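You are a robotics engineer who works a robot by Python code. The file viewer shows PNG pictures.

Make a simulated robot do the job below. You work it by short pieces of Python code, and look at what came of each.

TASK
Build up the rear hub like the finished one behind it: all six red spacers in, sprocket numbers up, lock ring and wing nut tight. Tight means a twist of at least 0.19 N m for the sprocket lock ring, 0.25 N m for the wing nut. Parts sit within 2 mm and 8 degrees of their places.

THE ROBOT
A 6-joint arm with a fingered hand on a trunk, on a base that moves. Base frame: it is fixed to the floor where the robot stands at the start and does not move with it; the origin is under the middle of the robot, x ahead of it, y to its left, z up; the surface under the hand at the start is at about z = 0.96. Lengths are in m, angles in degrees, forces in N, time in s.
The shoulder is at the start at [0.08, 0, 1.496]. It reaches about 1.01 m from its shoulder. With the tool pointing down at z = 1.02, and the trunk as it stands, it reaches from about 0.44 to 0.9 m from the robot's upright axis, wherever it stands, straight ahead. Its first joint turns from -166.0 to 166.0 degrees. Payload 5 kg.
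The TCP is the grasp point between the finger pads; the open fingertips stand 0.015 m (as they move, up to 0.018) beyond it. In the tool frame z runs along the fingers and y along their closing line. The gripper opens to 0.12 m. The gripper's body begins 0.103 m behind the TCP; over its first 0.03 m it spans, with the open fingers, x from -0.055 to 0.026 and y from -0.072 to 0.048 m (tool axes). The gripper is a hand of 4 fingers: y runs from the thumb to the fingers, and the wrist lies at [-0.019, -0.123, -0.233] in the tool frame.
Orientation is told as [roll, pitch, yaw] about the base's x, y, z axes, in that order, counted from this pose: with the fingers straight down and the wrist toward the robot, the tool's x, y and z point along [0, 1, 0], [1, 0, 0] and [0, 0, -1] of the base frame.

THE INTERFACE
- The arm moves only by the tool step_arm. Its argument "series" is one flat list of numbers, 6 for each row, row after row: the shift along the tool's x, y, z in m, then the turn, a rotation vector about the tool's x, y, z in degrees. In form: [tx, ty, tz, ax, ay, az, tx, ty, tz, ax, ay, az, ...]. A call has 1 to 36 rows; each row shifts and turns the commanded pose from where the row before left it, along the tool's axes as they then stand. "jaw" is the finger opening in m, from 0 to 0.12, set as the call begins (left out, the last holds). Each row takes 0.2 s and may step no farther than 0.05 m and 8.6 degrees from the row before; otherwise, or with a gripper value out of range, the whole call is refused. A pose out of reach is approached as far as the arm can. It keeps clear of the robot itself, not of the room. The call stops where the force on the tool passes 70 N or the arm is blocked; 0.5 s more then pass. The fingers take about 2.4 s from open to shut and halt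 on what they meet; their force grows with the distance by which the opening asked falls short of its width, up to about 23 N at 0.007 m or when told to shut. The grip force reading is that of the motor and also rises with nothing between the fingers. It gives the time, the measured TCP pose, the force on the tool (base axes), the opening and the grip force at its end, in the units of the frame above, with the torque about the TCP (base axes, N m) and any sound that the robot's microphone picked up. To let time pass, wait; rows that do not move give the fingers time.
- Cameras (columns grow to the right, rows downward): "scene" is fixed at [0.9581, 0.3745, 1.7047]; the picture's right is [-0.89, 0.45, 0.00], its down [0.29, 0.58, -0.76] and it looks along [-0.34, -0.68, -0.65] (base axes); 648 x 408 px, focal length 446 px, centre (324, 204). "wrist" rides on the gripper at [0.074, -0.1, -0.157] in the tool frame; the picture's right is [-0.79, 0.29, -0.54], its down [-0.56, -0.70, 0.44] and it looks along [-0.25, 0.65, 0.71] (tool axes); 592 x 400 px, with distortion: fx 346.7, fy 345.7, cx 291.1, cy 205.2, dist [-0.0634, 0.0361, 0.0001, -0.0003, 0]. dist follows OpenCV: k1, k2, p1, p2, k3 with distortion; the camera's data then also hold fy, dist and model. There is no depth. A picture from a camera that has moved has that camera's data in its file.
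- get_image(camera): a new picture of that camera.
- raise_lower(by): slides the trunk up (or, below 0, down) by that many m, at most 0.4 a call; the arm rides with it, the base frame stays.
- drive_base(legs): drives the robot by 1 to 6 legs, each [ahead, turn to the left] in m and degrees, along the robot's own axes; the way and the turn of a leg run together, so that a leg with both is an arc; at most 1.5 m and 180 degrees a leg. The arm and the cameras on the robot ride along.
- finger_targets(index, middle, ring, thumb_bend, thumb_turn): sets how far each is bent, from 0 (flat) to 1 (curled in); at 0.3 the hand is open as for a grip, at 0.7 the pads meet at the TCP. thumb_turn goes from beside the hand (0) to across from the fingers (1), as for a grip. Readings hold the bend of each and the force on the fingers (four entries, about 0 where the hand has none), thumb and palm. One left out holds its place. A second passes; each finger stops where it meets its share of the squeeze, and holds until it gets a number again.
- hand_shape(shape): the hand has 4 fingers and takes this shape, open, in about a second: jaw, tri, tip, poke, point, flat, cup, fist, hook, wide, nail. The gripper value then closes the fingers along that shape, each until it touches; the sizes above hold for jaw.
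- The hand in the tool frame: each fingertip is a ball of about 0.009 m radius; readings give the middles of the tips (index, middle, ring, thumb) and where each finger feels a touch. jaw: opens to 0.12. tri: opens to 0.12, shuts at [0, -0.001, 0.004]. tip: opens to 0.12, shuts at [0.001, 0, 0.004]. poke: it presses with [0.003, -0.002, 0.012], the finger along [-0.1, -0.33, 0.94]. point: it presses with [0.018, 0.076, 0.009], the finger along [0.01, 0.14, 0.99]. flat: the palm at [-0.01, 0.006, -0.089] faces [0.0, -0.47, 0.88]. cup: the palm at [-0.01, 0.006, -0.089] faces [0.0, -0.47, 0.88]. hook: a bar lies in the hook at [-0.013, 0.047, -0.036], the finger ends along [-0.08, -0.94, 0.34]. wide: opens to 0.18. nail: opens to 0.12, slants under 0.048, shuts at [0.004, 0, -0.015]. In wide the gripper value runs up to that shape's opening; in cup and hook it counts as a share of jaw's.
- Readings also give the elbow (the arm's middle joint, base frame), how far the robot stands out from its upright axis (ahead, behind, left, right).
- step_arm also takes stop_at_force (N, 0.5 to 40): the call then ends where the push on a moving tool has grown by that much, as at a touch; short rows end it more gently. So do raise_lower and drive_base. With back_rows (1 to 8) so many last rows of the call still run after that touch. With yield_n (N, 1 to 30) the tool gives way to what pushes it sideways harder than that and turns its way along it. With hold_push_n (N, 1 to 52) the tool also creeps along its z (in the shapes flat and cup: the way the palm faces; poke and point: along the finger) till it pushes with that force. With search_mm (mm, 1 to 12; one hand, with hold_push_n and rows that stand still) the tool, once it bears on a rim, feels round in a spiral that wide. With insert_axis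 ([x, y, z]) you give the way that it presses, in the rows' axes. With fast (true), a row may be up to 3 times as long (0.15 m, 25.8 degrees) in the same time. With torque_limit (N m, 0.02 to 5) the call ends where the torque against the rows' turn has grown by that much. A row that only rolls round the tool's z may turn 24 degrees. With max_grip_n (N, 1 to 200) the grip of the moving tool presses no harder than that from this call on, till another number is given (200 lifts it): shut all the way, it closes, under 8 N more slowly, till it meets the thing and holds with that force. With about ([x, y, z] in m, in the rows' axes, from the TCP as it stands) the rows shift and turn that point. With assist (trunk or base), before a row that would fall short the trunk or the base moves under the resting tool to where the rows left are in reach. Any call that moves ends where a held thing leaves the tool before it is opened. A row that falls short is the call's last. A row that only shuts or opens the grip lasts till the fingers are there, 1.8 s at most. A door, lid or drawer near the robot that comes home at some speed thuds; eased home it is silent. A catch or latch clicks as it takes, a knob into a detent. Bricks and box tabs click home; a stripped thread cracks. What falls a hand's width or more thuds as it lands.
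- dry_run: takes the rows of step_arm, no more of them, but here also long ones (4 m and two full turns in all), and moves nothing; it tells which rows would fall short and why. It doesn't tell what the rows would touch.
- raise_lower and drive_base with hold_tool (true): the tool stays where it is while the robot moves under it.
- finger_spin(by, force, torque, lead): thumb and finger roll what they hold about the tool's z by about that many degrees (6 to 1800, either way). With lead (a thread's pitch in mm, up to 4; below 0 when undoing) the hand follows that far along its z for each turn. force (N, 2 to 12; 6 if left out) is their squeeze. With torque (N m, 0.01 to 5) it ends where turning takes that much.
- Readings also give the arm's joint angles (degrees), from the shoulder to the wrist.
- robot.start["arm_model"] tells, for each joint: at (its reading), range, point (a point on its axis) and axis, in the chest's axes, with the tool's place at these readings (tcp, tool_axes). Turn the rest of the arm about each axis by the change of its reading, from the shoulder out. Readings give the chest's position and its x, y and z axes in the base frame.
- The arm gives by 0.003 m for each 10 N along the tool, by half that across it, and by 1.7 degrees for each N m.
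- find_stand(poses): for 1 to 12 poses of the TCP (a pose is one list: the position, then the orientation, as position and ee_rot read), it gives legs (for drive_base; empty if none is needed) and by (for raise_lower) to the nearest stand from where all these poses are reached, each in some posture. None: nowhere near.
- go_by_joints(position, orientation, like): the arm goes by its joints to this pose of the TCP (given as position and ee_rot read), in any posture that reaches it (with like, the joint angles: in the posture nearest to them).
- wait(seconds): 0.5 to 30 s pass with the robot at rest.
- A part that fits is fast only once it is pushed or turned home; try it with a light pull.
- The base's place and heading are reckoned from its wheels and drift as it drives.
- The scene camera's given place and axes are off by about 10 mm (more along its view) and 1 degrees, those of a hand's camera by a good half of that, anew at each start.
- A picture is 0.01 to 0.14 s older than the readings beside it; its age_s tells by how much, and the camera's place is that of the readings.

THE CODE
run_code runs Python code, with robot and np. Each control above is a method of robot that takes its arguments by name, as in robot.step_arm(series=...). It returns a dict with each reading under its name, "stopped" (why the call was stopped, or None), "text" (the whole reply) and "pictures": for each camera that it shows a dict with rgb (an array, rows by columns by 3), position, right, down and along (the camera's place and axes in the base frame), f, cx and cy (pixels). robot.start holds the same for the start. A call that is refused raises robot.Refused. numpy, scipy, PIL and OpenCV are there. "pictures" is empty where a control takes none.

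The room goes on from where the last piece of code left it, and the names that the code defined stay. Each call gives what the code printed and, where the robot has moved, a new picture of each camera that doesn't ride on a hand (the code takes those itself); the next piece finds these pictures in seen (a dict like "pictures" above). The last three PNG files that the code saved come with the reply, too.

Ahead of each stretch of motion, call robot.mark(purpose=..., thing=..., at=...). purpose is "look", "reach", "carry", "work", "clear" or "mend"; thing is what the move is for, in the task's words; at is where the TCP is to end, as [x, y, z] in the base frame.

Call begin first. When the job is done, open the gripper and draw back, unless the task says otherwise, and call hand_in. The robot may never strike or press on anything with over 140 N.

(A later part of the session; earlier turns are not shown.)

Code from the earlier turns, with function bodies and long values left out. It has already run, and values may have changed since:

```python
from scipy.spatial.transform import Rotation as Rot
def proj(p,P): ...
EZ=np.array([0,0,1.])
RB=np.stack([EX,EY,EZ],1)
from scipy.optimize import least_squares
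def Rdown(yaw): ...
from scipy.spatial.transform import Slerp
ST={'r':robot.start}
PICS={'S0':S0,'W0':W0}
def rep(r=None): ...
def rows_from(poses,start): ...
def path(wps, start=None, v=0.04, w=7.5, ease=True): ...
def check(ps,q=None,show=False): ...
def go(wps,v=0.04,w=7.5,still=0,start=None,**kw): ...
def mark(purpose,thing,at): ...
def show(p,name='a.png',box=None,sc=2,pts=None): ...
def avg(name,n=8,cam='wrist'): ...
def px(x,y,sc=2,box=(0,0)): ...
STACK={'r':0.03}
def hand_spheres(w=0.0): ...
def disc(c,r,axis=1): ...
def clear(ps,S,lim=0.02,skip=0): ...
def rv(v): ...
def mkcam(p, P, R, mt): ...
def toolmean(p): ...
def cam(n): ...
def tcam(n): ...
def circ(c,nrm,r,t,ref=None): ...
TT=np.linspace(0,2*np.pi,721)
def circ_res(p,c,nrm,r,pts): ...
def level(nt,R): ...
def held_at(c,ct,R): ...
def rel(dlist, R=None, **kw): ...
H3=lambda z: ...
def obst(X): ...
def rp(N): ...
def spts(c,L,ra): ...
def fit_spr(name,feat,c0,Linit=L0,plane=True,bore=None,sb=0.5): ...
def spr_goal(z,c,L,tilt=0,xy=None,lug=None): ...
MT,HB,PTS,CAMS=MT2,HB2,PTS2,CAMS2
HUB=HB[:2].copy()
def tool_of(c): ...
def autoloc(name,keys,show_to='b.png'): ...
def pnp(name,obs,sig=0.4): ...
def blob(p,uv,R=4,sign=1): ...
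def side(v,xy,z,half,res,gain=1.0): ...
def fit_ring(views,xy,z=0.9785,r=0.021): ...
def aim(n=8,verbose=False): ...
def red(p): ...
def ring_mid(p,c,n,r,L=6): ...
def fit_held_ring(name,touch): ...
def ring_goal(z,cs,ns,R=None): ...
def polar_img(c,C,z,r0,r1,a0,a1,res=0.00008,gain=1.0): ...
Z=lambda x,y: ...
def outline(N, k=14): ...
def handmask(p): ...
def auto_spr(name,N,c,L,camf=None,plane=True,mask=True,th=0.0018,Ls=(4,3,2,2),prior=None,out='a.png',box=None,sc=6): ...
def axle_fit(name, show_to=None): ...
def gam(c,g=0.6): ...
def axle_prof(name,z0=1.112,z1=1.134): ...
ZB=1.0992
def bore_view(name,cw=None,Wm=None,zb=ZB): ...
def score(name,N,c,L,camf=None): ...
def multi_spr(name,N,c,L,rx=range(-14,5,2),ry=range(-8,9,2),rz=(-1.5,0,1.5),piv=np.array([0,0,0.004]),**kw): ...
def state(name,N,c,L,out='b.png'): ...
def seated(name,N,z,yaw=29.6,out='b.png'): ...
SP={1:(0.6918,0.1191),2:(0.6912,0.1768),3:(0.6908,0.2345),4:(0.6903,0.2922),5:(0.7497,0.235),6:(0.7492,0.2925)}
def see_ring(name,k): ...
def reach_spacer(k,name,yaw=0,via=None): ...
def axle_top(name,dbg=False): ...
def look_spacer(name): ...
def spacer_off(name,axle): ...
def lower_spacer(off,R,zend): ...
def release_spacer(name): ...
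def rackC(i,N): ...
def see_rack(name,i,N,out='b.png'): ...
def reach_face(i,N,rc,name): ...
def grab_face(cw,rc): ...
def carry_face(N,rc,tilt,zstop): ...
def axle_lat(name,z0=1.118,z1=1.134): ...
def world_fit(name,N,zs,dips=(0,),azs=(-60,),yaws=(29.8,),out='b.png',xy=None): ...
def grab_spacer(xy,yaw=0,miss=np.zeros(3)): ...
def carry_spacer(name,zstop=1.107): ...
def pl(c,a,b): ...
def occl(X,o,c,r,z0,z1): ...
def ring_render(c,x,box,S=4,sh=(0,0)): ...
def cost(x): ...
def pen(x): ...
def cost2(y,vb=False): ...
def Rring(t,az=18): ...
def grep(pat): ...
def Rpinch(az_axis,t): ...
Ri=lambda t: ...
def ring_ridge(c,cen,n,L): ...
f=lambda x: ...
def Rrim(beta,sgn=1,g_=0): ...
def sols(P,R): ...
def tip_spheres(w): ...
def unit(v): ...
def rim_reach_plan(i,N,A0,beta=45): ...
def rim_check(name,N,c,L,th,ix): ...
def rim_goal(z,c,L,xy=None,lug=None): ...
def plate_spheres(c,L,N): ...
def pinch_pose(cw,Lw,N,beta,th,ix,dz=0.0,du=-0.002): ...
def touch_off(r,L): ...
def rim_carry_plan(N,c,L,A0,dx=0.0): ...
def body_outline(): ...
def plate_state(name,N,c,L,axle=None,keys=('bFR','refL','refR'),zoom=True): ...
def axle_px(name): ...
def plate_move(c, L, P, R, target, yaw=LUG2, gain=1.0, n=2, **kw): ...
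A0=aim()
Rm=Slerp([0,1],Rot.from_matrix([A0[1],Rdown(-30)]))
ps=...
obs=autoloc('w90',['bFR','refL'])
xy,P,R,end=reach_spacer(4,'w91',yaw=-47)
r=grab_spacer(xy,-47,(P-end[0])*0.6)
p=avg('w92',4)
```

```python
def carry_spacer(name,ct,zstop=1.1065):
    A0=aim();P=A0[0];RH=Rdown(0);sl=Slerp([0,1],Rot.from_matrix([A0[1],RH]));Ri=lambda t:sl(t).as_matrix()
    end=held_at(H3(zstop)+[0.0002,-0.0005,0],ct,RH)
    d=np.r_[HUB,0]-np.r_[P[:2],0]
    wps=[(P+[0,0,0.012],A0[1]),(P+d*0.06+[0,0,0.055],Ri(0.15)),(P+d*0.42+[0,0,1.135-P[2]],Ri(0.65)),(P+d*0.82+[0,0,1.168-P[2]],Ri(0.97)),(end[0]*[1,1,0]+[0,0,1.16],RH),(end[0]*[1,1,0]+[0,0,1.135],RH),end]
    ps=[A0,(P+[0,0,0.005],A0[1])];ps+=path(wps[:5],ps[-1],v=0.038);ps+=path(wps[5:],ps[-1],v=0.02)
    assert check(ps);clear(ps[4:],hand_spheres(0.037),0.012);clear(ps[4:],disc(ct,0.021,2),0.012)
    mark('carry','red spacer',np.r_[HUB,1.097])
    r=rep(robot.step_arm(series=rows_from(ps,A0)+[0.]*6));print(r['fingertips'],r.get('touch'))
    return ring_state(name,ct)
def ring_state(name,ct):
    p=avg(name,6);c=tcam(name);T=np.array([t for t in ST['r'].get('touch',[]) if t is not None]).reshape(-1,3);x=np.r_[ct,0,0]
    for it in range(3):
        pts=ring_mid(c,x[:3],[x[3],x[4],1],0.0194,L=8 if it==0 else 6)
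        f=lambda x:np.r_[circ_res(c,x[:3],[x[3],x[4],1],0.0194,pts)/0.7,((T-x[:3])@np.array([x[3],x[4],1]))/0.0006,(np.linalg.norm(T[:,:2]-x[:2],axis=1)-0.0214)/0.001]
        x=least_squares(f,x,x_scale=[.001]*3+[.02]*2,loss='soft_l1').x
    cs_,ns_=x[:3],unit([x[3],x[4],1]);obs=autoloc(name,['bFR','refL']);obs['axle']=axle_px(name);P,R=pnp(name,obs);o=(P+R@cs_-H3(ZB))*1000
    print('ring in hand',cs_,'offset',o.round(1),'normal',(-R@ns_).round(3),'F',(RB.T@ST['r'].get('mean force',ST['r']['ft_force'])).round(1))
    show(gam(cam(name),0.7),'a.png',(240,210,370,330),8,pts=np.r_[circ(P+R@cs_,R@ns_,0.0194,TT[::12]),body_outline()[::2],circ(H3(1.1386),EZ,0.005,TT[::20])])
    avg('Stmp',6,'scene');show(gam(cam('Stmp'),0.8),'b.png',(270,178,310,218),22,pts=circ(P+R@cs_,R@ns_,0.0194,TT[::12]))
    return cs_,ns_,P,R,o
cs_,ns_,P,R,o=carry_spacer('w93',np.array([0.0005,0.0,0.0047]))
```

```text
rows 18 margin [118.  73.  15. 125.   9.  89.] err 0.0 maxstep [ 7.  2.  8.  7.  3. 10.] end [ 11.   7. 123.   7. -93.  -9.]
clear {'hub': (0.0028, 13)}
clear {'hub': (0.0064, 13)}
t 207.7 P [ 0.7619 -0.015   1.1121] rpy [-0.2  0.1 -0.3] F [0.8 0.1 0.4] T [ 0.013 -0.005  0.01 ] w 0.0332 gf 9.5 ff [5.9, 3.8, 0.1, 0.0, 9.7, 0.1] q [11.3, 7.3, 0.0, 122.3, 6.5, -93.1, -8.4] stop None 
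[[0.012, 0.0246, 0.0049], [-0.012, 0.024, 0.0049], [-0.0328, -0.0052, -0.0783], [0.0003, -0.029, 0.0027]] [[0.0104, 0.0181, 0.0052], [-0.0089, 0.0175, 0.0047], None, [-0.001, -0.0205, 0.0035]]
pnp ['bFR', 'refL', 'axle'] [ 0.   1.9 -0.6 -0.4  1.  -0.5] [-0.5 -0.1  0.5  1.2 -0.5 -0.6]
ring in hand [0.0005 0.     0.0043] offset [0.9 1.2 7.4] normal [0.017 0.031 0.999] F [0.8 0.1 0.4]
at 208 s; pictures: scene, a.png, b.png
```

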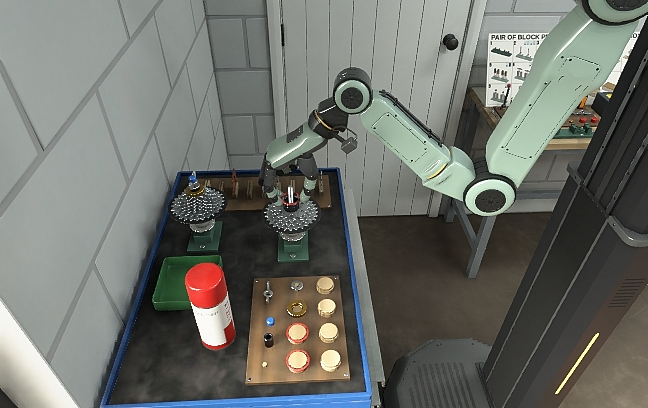

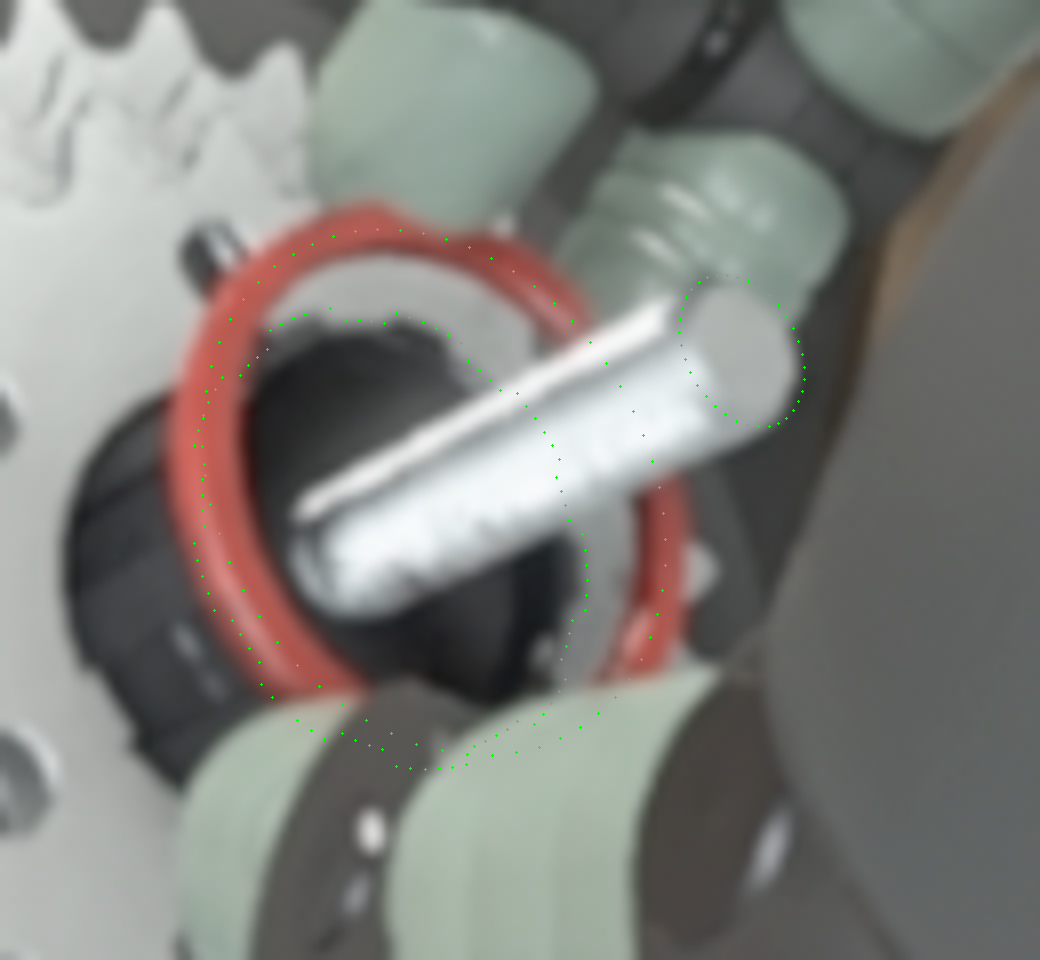

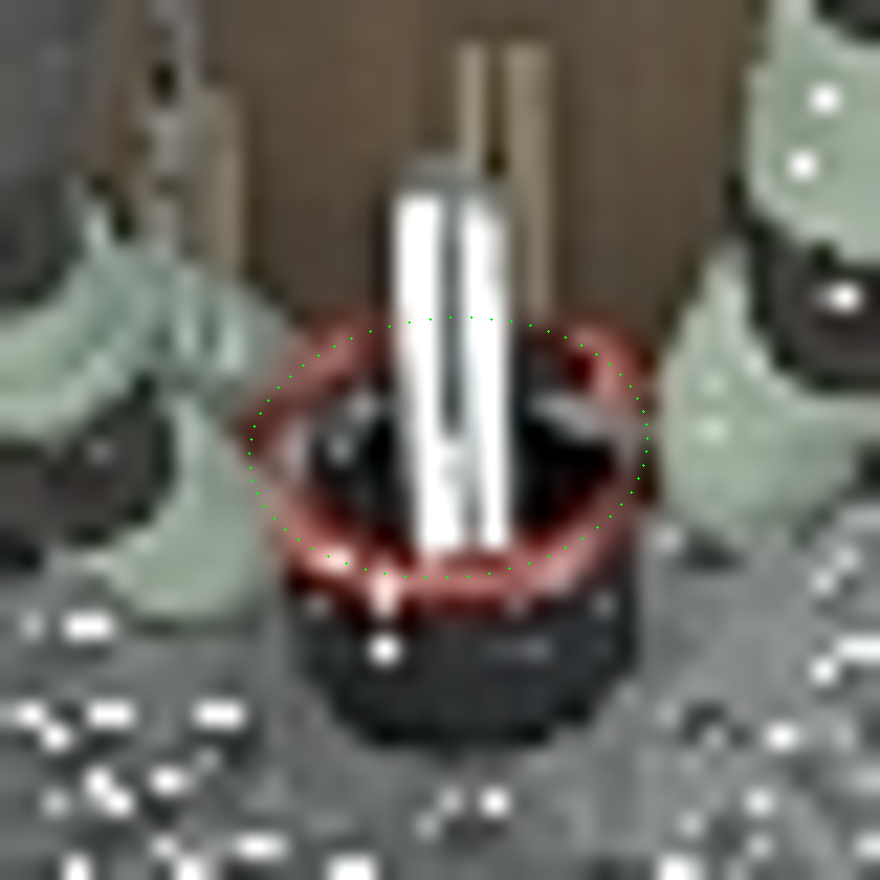

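```python
r=rel([[-0.0006,-0.0009,-0.002],[-0.0001,-0.0002,-0.002],[0,0,0]],R)
cs_,ns_,P,R,o=ring_state('w94',cs_)
```

```text
t 208.4 P [ 0.7614 -0.0146  1.108 ] rpy [-0.2 -0.1  0.1] F [-1.2  1.   0.1] T [ 0.019  0.03  -0.02 ] w 0.0332 gf 9.9 ff [6.0, 3.8, 0.0, 0.1, 9.9, 0.1] q [11.5, 6.9, 0.0, 122.2, 6.9, -92.7, -9.0] stop None 
pnp ['bFR', 'refL', 'axle'] [-0.2  1.  -0.5 -0.5  1.1 -1.1] [-0.9 -0.4  1.1  2.6 -0.5 -0.5]
ring in hand [0.0004 0.0001 0.0045] offset [0.2 0.4 4.3] normal [0.009 0.028 1.   ] F [-1.2  1.   0.1]
at 208 s; pictures: scene, a.png, b.png
```

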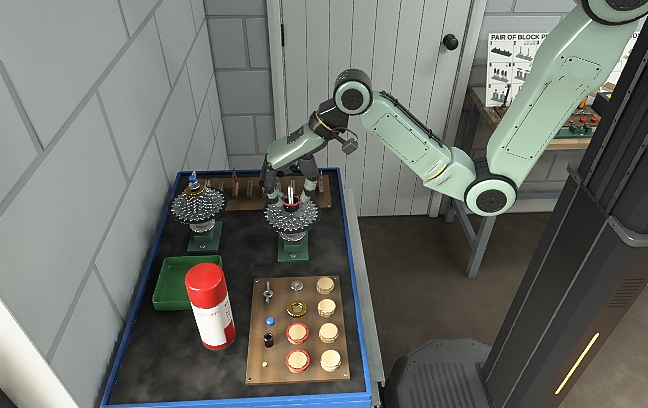

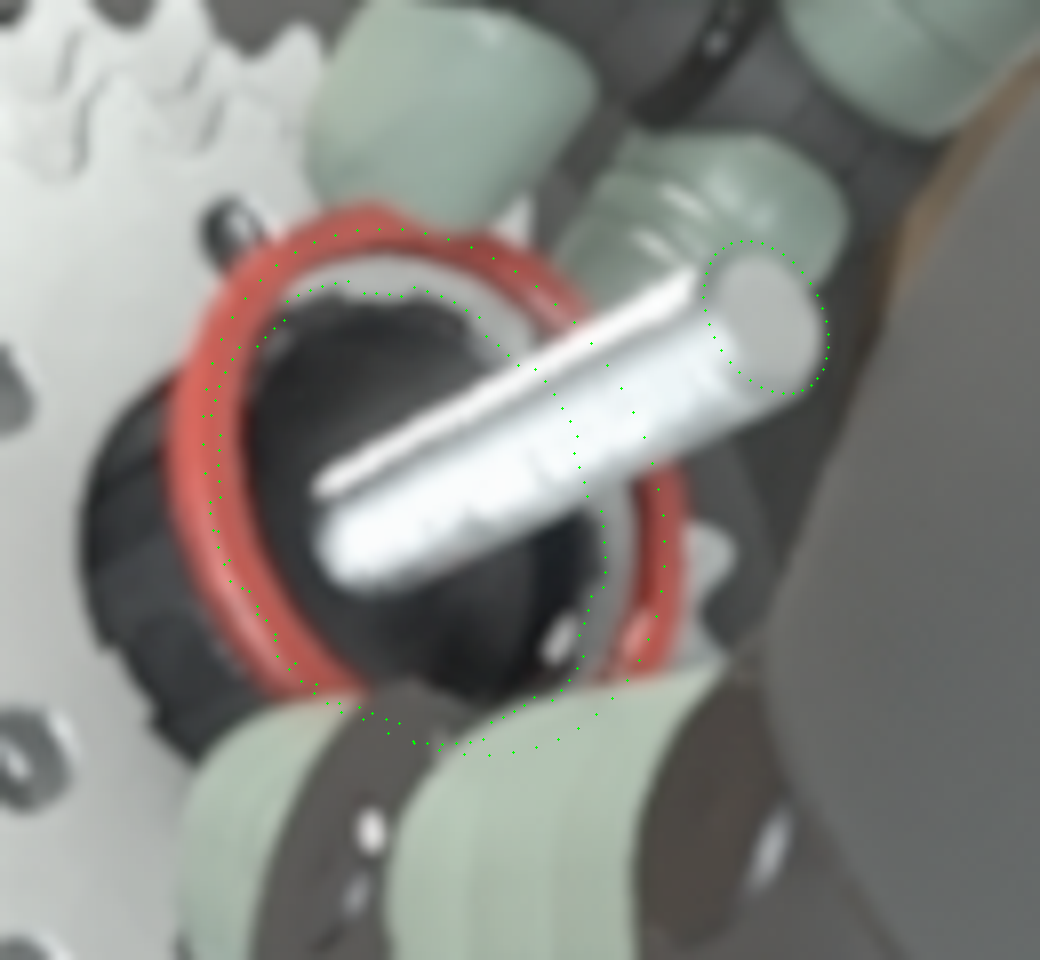

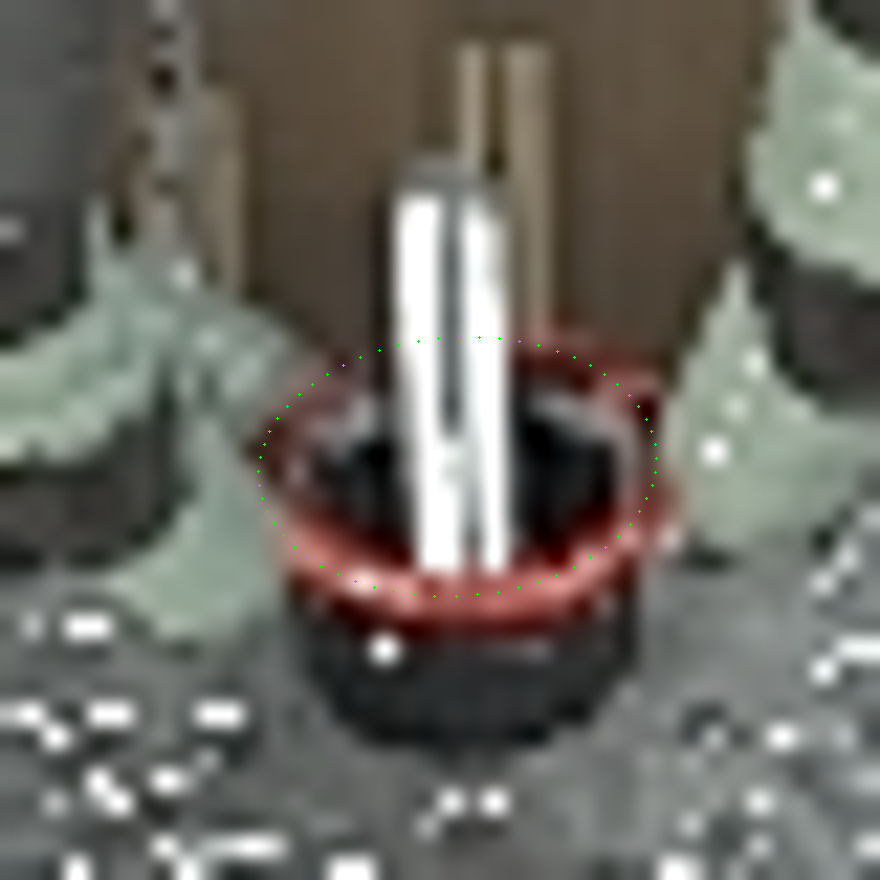

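```python
r=rel([[0,-0.0004,-0.0015],[0,0,-0.002],[0,0,-0.002],[0,0,0]],R,stop_at_force=3);print(r.get('touch'))
cs_,ns_,P,R,o=ring_state('w95',cs_)
```

```text
t 209.5 P [ 0.7595 -0.0173  1.1036] rpy [-0.2 -0.2  0.1] F [ 2.3 -0.8  1.6] T [-0.01  -0.026 -0.02 ] w 0.0337 gf 10.2 ff [7.8, 5.4, 0.0, 0.0, 10.0, 0.1] q [11.9, 6.5, 0.0, 121.8, 7.1, -91.8, -9.4] stop None 
[[0.0092, 0.0188, 0.0045], [-0.0065, 0.0177, 0.0037], None, [-0.0004, -0.0211, 0.0032]]
pnp ['bFR', 'refL', 'axle'] [ 0.2  1.8 -0.4 -0.3  1.3 -0.5] [-0.5 -0.2  0.2  1.5 -0.3 -0.7]
ring in hand [ 0.0014 -0.0004  0.0036] offset [-1.5 -0.3  0.7] normal [0.001 0.004 1.   ] F [ 2.3 -0.8  1.6]
at 210 s; pictures: scene, a.png, b.png
```

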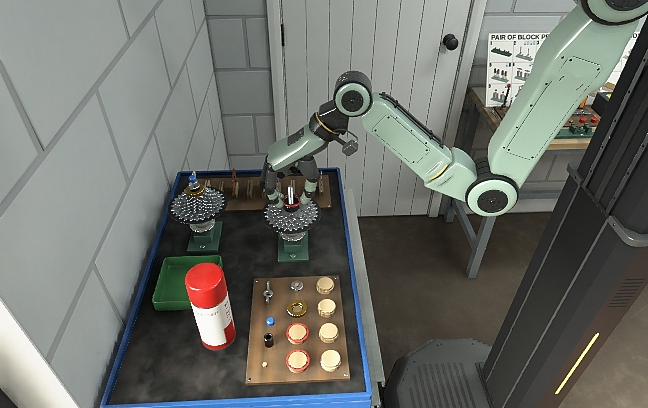

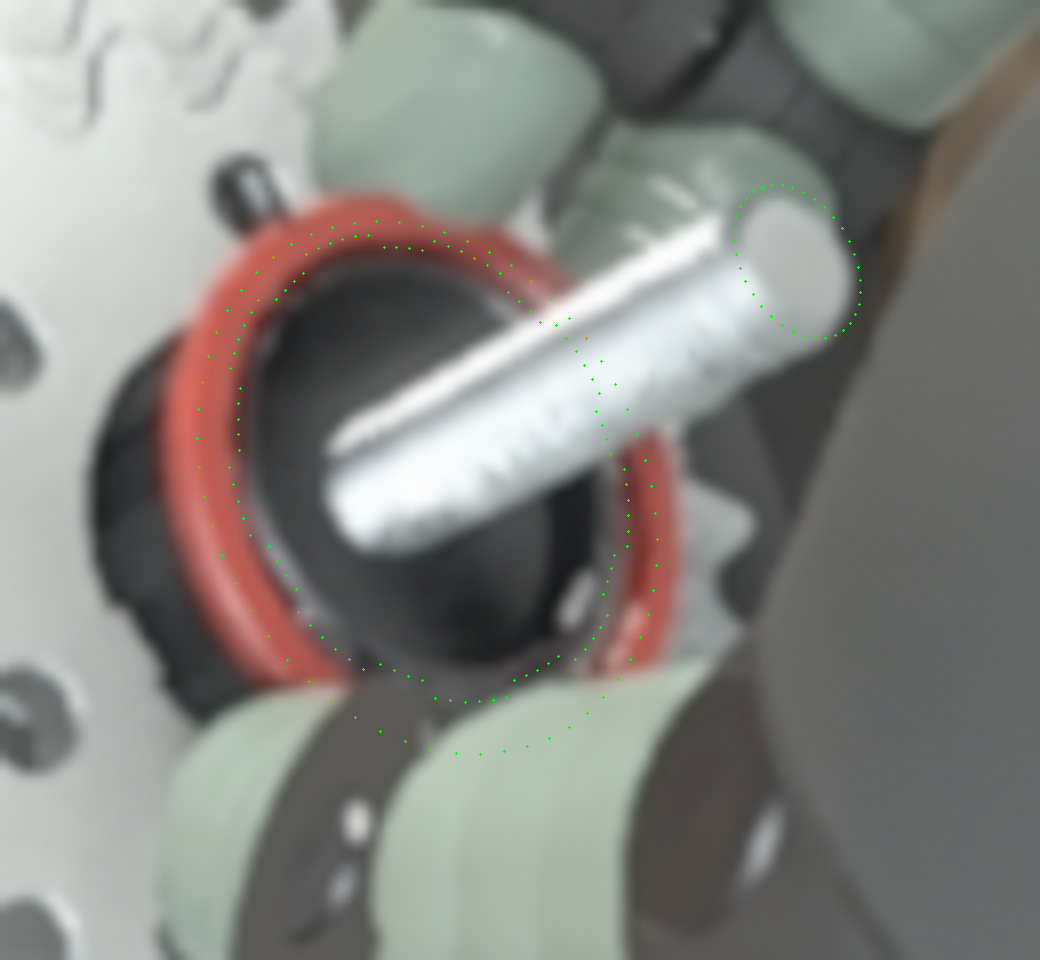

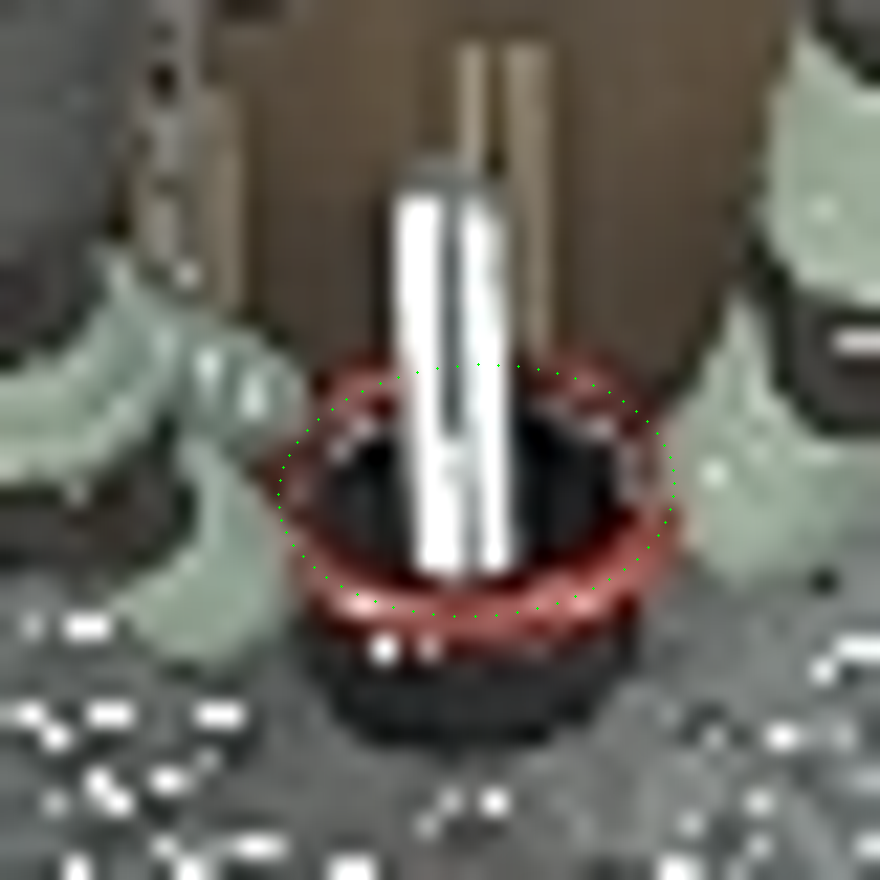

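```python
r=rel([[0.0009,0.0001,0],[0.0002,0,-0.002],[0,0,-0.002],[0,0,-0.0015],[0,0,0]],R,stop_at_force=4);print(r.get('touch'))
cs_,ns_,P,R,o=ring_state('w96',cs_)
```

```text
t 210.7 P [ 0.7609 -0.0171  1.0974] rpy [0.  0.  0.1] F [ 0.5 -0.8  1.7] T [ 0.036 -0.006  0.01 ] w 0.0337 gf 10.2 ff [4.2, 5.6, 0.0, 0.1, 9.3, 0.1] q [11.8, 6.2, 0.0, 121.0, 7.0, -90.8, -9.5] stop None 
[[0.0089, 0.0183, 0.0005], [-0.0081, 0.0192, 0.0032], None, [-0.0007, -0.021, 0.0035]]
pnp ['bFR', 'refL', 'axle'] [-0.2  1.4 -1.1 -0.8  0.8 -0.8] [-0.4 -0.   0.7  1.2 -0.7 -0.4]
ring in hand [0.0009 0.0004 0.0017] offset [ 0.1 -1.1 -4.3] normal [-0.059 -0.306  0.95 ] F [ 0.5 -0.8  1.7]
at 211 s; pictures: scene, a.png, b.png
```

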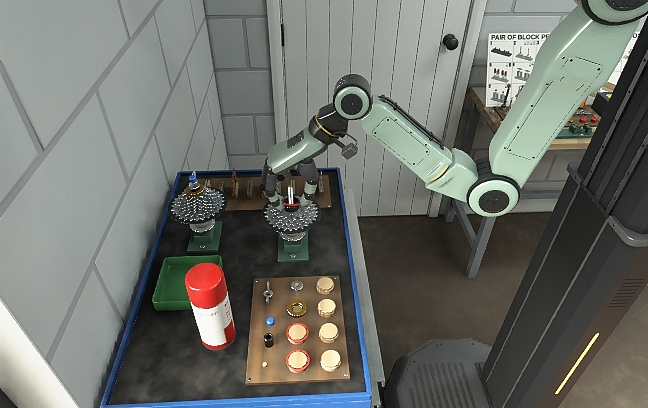

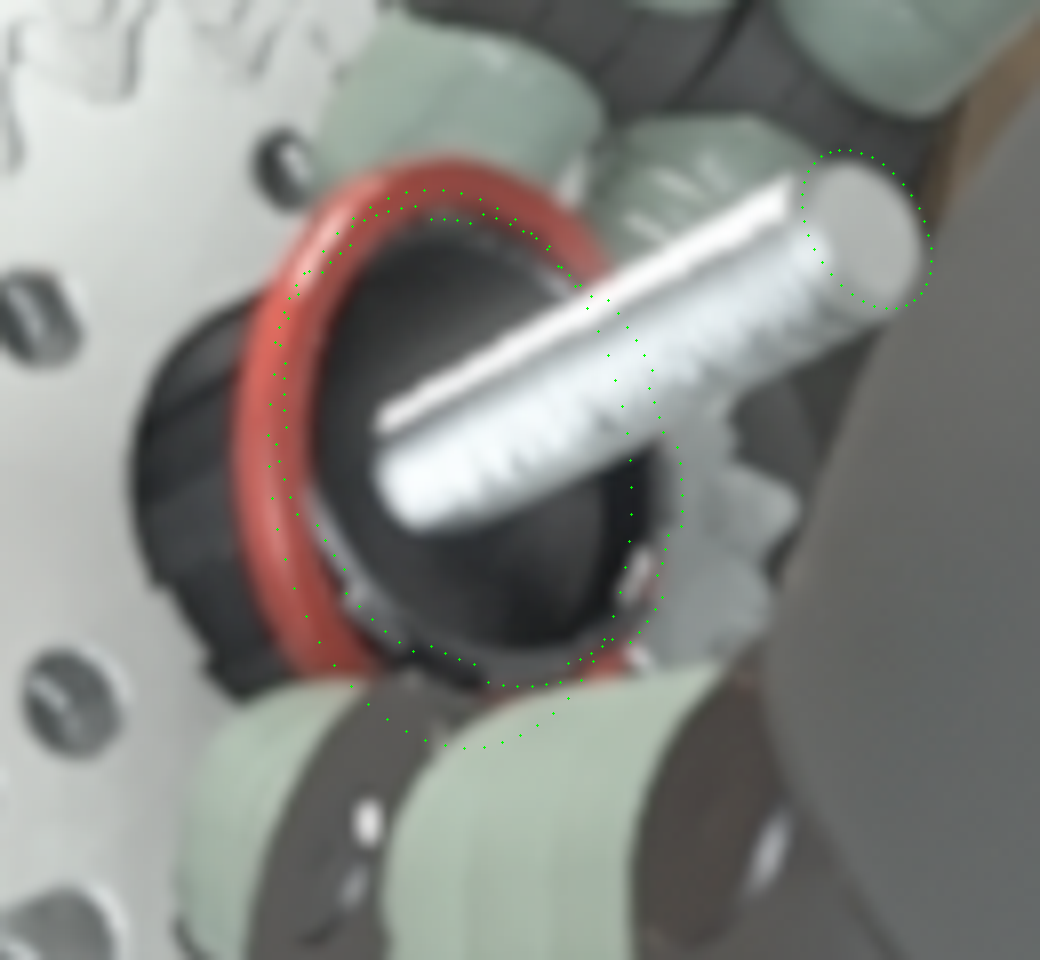

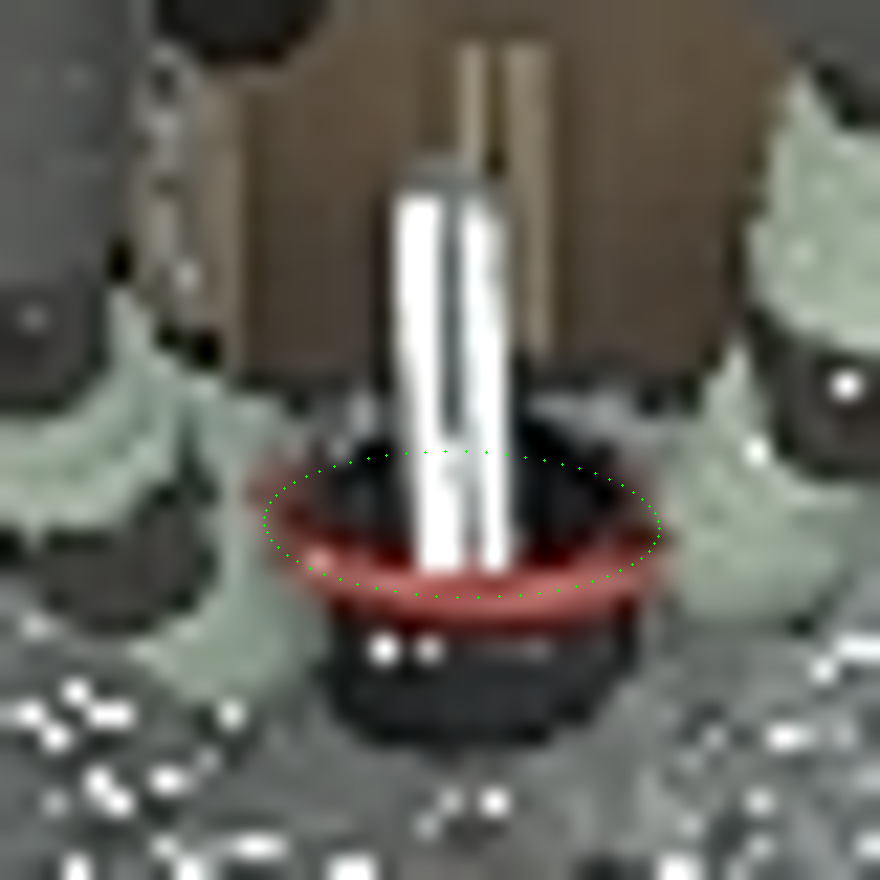

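```python
A0=aim();Rl=level(-ns_,A0[1]);Re=Slerp([0,1],Rot.from_matrix([A0[1],Rl]))(0.85).as_matrix()
c0=A0[0]+A0[1]@cs_;print('aim-now',(A0[0]-P)*1000)
tg=held_at(c0+[-0.0001,0.0013,0.0058],cs_,Re);mark('mend','red spacer',tg[0])
r=go([tg],v=0.002,w=4.5,start=A0,still=1);print(r.get('touch'))
def ring_state(name,ct,nt=(0,0,1)):
    p=avg(name,6);c=tcam(name);T=np.array([t for t in ST['r'].get('touch',[]) if t is not None]).reshape(-1,3);x=np.r_[ct,nt[0]/nt[2],nt[1]/nt[2]]
    for it in range(3):
        pts=ring_mid(c,x[:3],[x[3],x[4],1],0.0194,L=8 if it==0 else 6)
        f=lambda x:np.r_[circ_res(c,x[:3],[x[3],x[4],1],0.0194,pts)/0.7,((T-x[:3])@np.array([x[3],x[4],1]))/0.0008,(np.linalg.norm(T-x[:3],axis=1)-0.0214)/0.001]
        x=least_squares(f,x,x_scale=[.001]*3+[.02]*2,loss='soft_l1').x
    cs_,ns_=x[:3],unit([x[3],x[4],1]);obs=autoloc(name,['bFR','refL']);obs['axle']=axle_px(name);P,R=pnp(name,obs);o=(P+R@cs_-H3(ZB))*1000
    print('ring in hand',cs_,'offset',o.round(1),'normal',(-R@ns_).round(3),'F',(RB.T@ST['r'].get('mean force',ST['r']['ft_force'])).round(1))
    show(gam(cam(name),0.7),'a.png',(240,210,370,330),8,pts=np.r_[circ(P+R@cs_,R@ns_,0.0194,TT[::12]),body_outline()[::2],circ(H3(1.1386),EZ,0.005,TT[::20])])
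    avg('Stmp',6,'scene');show(gam(cam('Stmp'),0.8),'b.png',(270,178,310,218),22,pts=circ(P+R@cs_,R@ns_,0.0194,TT[::12]))
    return cs_,ns_,P,R,o
cs_,ns_,P,R,o=ring_state('w97',cs_,ns_)
```

```text
aim-now [ 1.196  -1.069   0.2688]
rows 5 margin [154.  72.  25. 153.  22. 161.] err 0.0 maxstep [2. 0. 0. 5. 1. 1.] end [  2.   7. 121. -11. -93. -11.]
t 212.1 P [ 0.7622 -0.0154  1.1026] rpy [-15.3   2.8  -0.4] F [ 0.3 -0.6 -1.8] T [ 0.038 -0.038  0.   ] w 0.0337 gf 9.4 ff [3.8, 5.8, 0.0, 0.0, 8.8, 0.0] q [1.8, 7.3, 0.0, 121.0, -11.5, -92.8, -11.0] stop None 
[[0.0095, 0.018, 0.0046], [-0.0074, 0.0191, 0.0041], None, [-0.0005, -0.0199, 0.0032]]
pnp ['bFR', 'refL', 'axle'] [ 1.2  0.8  0.9 -1.  11.3  0.1] [-2.8  0.7  0.6  1.9  1.1 -2.7]
ring in hand [0.0002 0.0008 0.0016] offset [ 2.4 -0.9  2.5] normal [-0.036 -0.078  0.996] F [ 0.3 -0.6 -1.8]
at 212 s; pictures: scene, a.png, b.png
```

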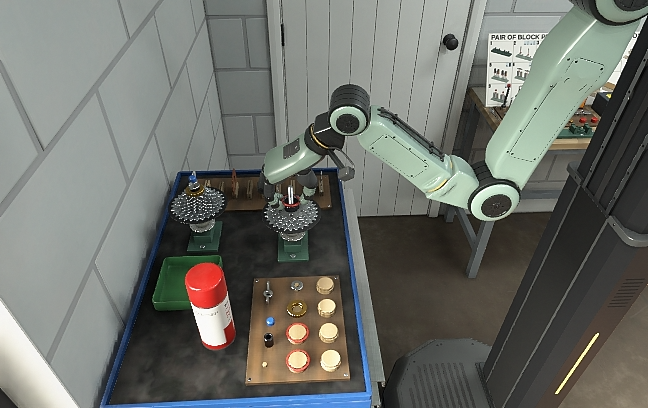

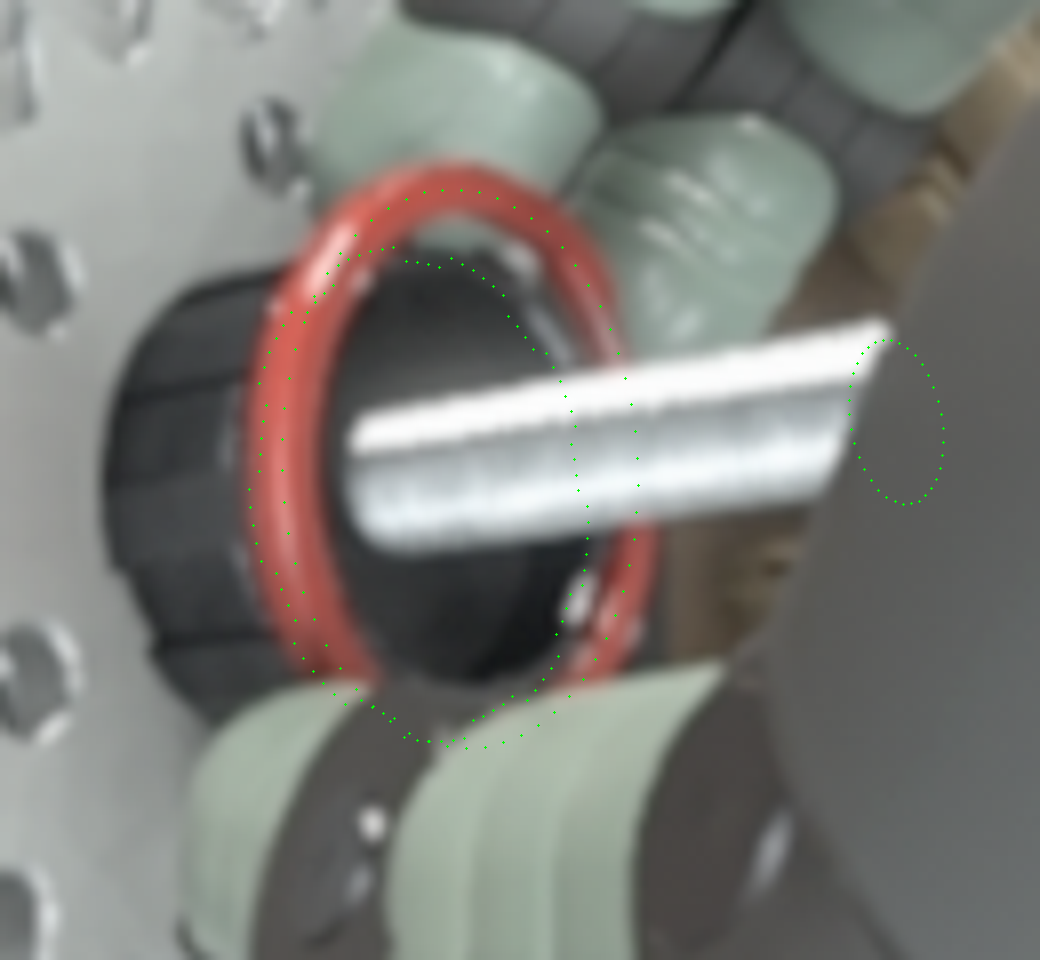

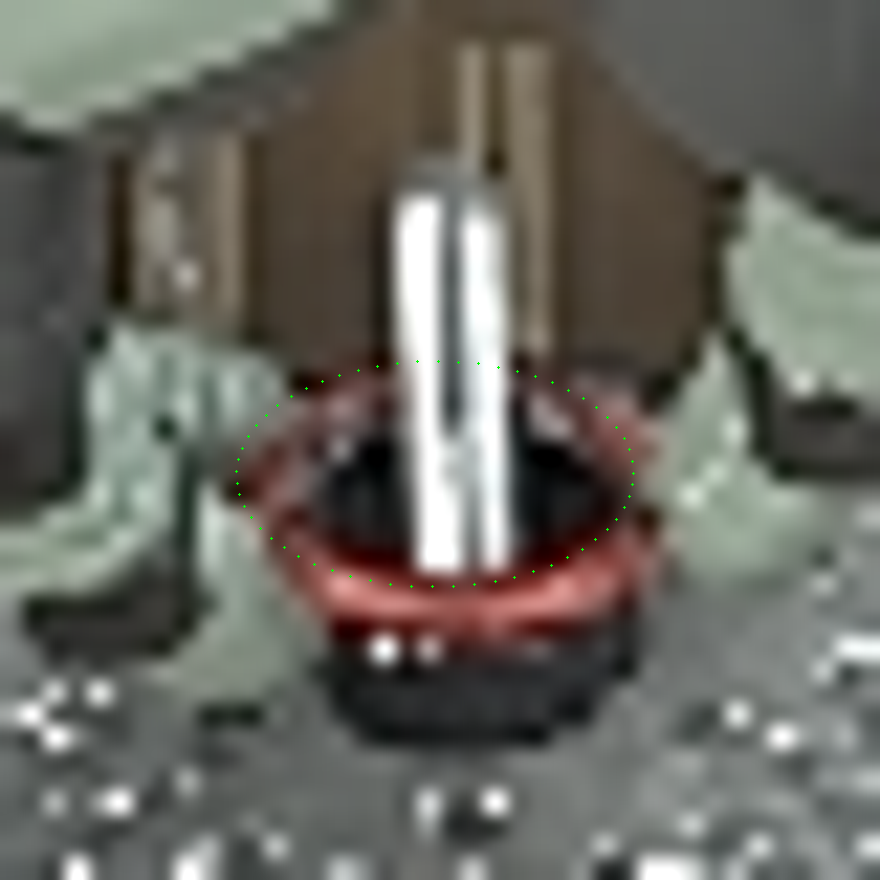

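```python
def pnp2(name,obs,line,extra=None):
    P0,R0_=toolmean(PICS[name])
    def f(d):
        c=mkcam(PICS[name],P0+d[:3],rv(d[3:])@R0_,MT);a,b=proj(c,[H3(1.10),H3(1.135)]);t=unit(b-a);n=np.array([t[1],-t[0]])
        e=[] if extra is None else extra(c)
        return np.r_[np.concatenate([(proj(c,PTS[k])[0]-uv)/0.5 for k,uv in obs.items()]),(np.array(line)-a)@n/0.4,e,d[:3]/0.0009,d[3:]/0.0015]
    s=least_squares(f,np.zeros(6),x_scale=0.001,loss='soft_l1',f_scale=2);d=s.x;print('pnp',list(obs),(d*1000).round(1),s.fun[:-6].round(1))
    CAMS[name]=mkcam(PICS[name],P0+d[:3],rv(d[3:])@R0_,MT);return P0+d[:3],rv(d[3:])@R0_
bx=(240,210);line=[px(820,410,8,bx),px(450,472,8,bx)]
holes=[px(38,282,8,bx),px(28,680,8,bx),px(272,145,8,bx)]
HP=np.array([H3(1.0823)+0.0272*np.array([np.cos(a),np.sin(a),0]) for a in np.radians(150.4+60*np.arange(6))])
def extra(c):
    uv=proj(c,HP);return np.concatenate([(uv[np.argmin(np.linalg.norm(uv-h,axis=1))]-h)/0.8 for h in holes])
P,R=pnp2('w97',autoloc('w97',['bFR','refL']),line,extra)
print((P+R@cs_-H3(ZB))*1000,-R@ns_)
c=cam('w97');show(gam(c,0.7),'a.png',(240,210,370,330),8,pts=np.r_[circ(P+R@cs_,R@ns_,0.0194,TT[::12]),body_outline()[::2],HP])
cs=cam('Stmp');os3=ring_ridge(cs,H3(ZB+0.001),EZ,3.5)-[0.25,0];ow=ring_mid(c,P+R@cs_,R@ns_,0.0194,6)
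f=lambda x:np.r_[circ_res(c,x[:3],[x[3],x[4],1],0.0194,ow)/1.2,circ_res(cs,x[:3],[x[3],x[4],1],0.0194,os3)/0.5]
s=least_squares(f,[*(P+R@cs_),0,0],x_scale=[.001]*3+[.02]*2,loss='soft_l1');print(len(os3),len(ow),(s.x[:3]-H3(ZB))*1000,s.x[3:])
```

```text
pnp ['bFR', 'refL'] [-0.2  0.8 -0.5 -0.1  1.5 -0.1] [-1.2  0.1 -0.   1.9  0.3 -0.4 -0.6 -0.5  0.8 -0.3  0.5 -0.4]
[ 1.0173 -0.8439  1.0256] [-0.0462 -0.0789  0.9958]
24 48 [ 2.4109 -2.1926 -0.7136] [-0.0651 -0.0659]
at 212 s; pictures: a.png
```

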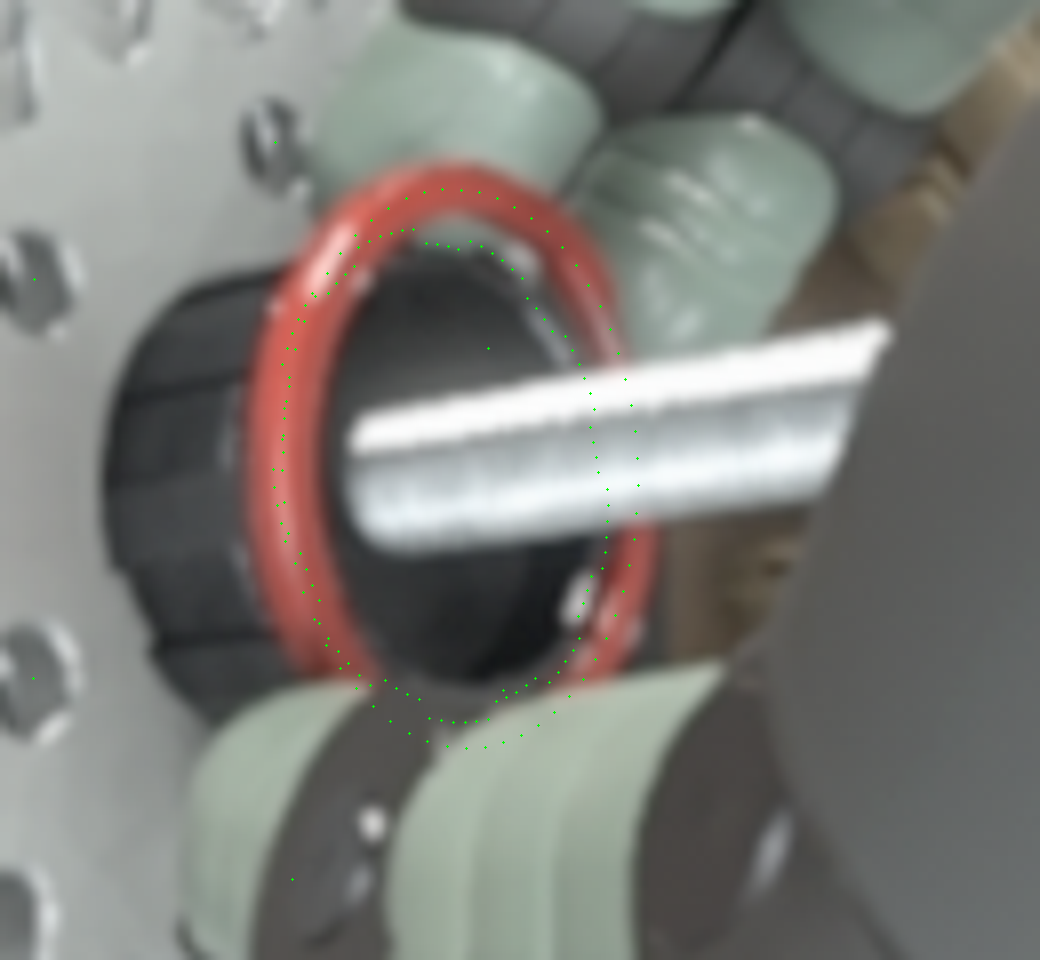

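```python
r=rel([[-0.0003,0.0014,0],[0,0.0002,-0.001],[0,0,-0.0012],[0,0,0],[0,0,0],[0,0,0]],R,stop_at_force=4);print(r.get('touch'),RB.T@r['mean force'])
p=avg('w98',6);show(gam(cam('w98'),0.7),'a.png',(240,210,370,330),8)
avg('Stmp',6,'scene');show(gam(cam('Stmp'),0.8),'b.png',(270,178,310,218),22)
```

```text
t 213.5 P [ 0.7623 -0.0149  1.1024] rpy [-15.3   2.7  -0.5] F [-0.5 -3.4 -0.8] T [ 0.026 -0.01   0.   ] w 0.0337 gf 10.4 ff [4.2, 6.3, 0.0, 0.0, 9.1, 0.1] q [1.7, 7.3, 0.0, 121.0, -11.5, -92.7, -10.9] stop stopped in row 4: the force on the tool changed by as much as was asked; the commanded pose now lies on the row's line, as far along as the tool got 
Traceback (most recent call last):
  File "code159", line 2, in <module>
    r=rel([[-0.0003,0.0014,0],[0,0.0002,-0.001],[0,0,-0.0012],[0,0,0],[0,0,0],[0,0,0]],R,stop_at_force=4);print(r.get('touch'),RB.T@r['mean force'])
                                                                                                                                    ~^^^^^^^^^^^^^^
KeyError: 'mean force'
at 213 s; pictures: scene
```

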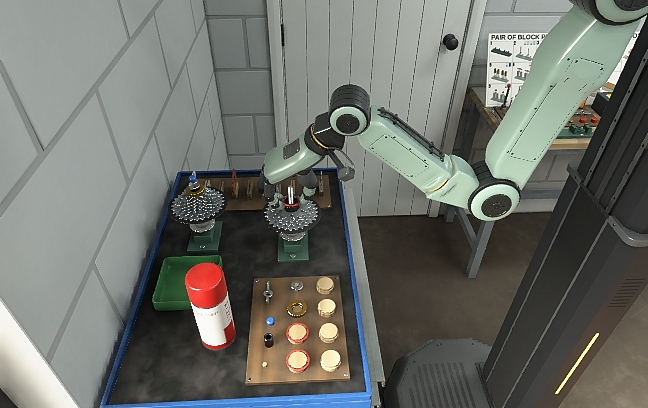

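```python
r=rel([[0,-0.0004,-0.0015],[0,0,-0.0015],[0,0,-0.001],[0,0,0],[0,0,0],[0,0,0]],R,stop_at_force=5);print(r.get('touch'),r.get('mean force'))
p=avg('w98',6);show(gam(cam('w98'),0.7),'a.png',(240,210,370,330),8)
avg('Stmp',6,'scene');show(gam(cam('Stmp'),0.8),'b.png',(270,178,310,218),22)
```

```text
t 214.8 P [ 0.7606 -0.0153  1.1017] rpy [-15.2   2.6  -0.4] F [-0.8 -1.1  0.9] T [ 0.037 -0.06   0.04 ] w 0.0345 gf 9.7 ff [5.4, 5.9, 0.0, 0.1, 9.1, 0.0] q [1.8, 7.2, 0.0, 120.9, -11.3, -92.5, -11.0] stop stopped in row 4: the force on the tool changed by as much as was asked; the commanded pose now lies on the row's line, as far along as the tool got 
[[0.0112, 0.0194, 0.0087], [-0.0083, 0.0195, 0.0044], None, [0.0001, -0.0212, 0.0034]] None
at 215 s; pictures: scene, a.png, b.png
```

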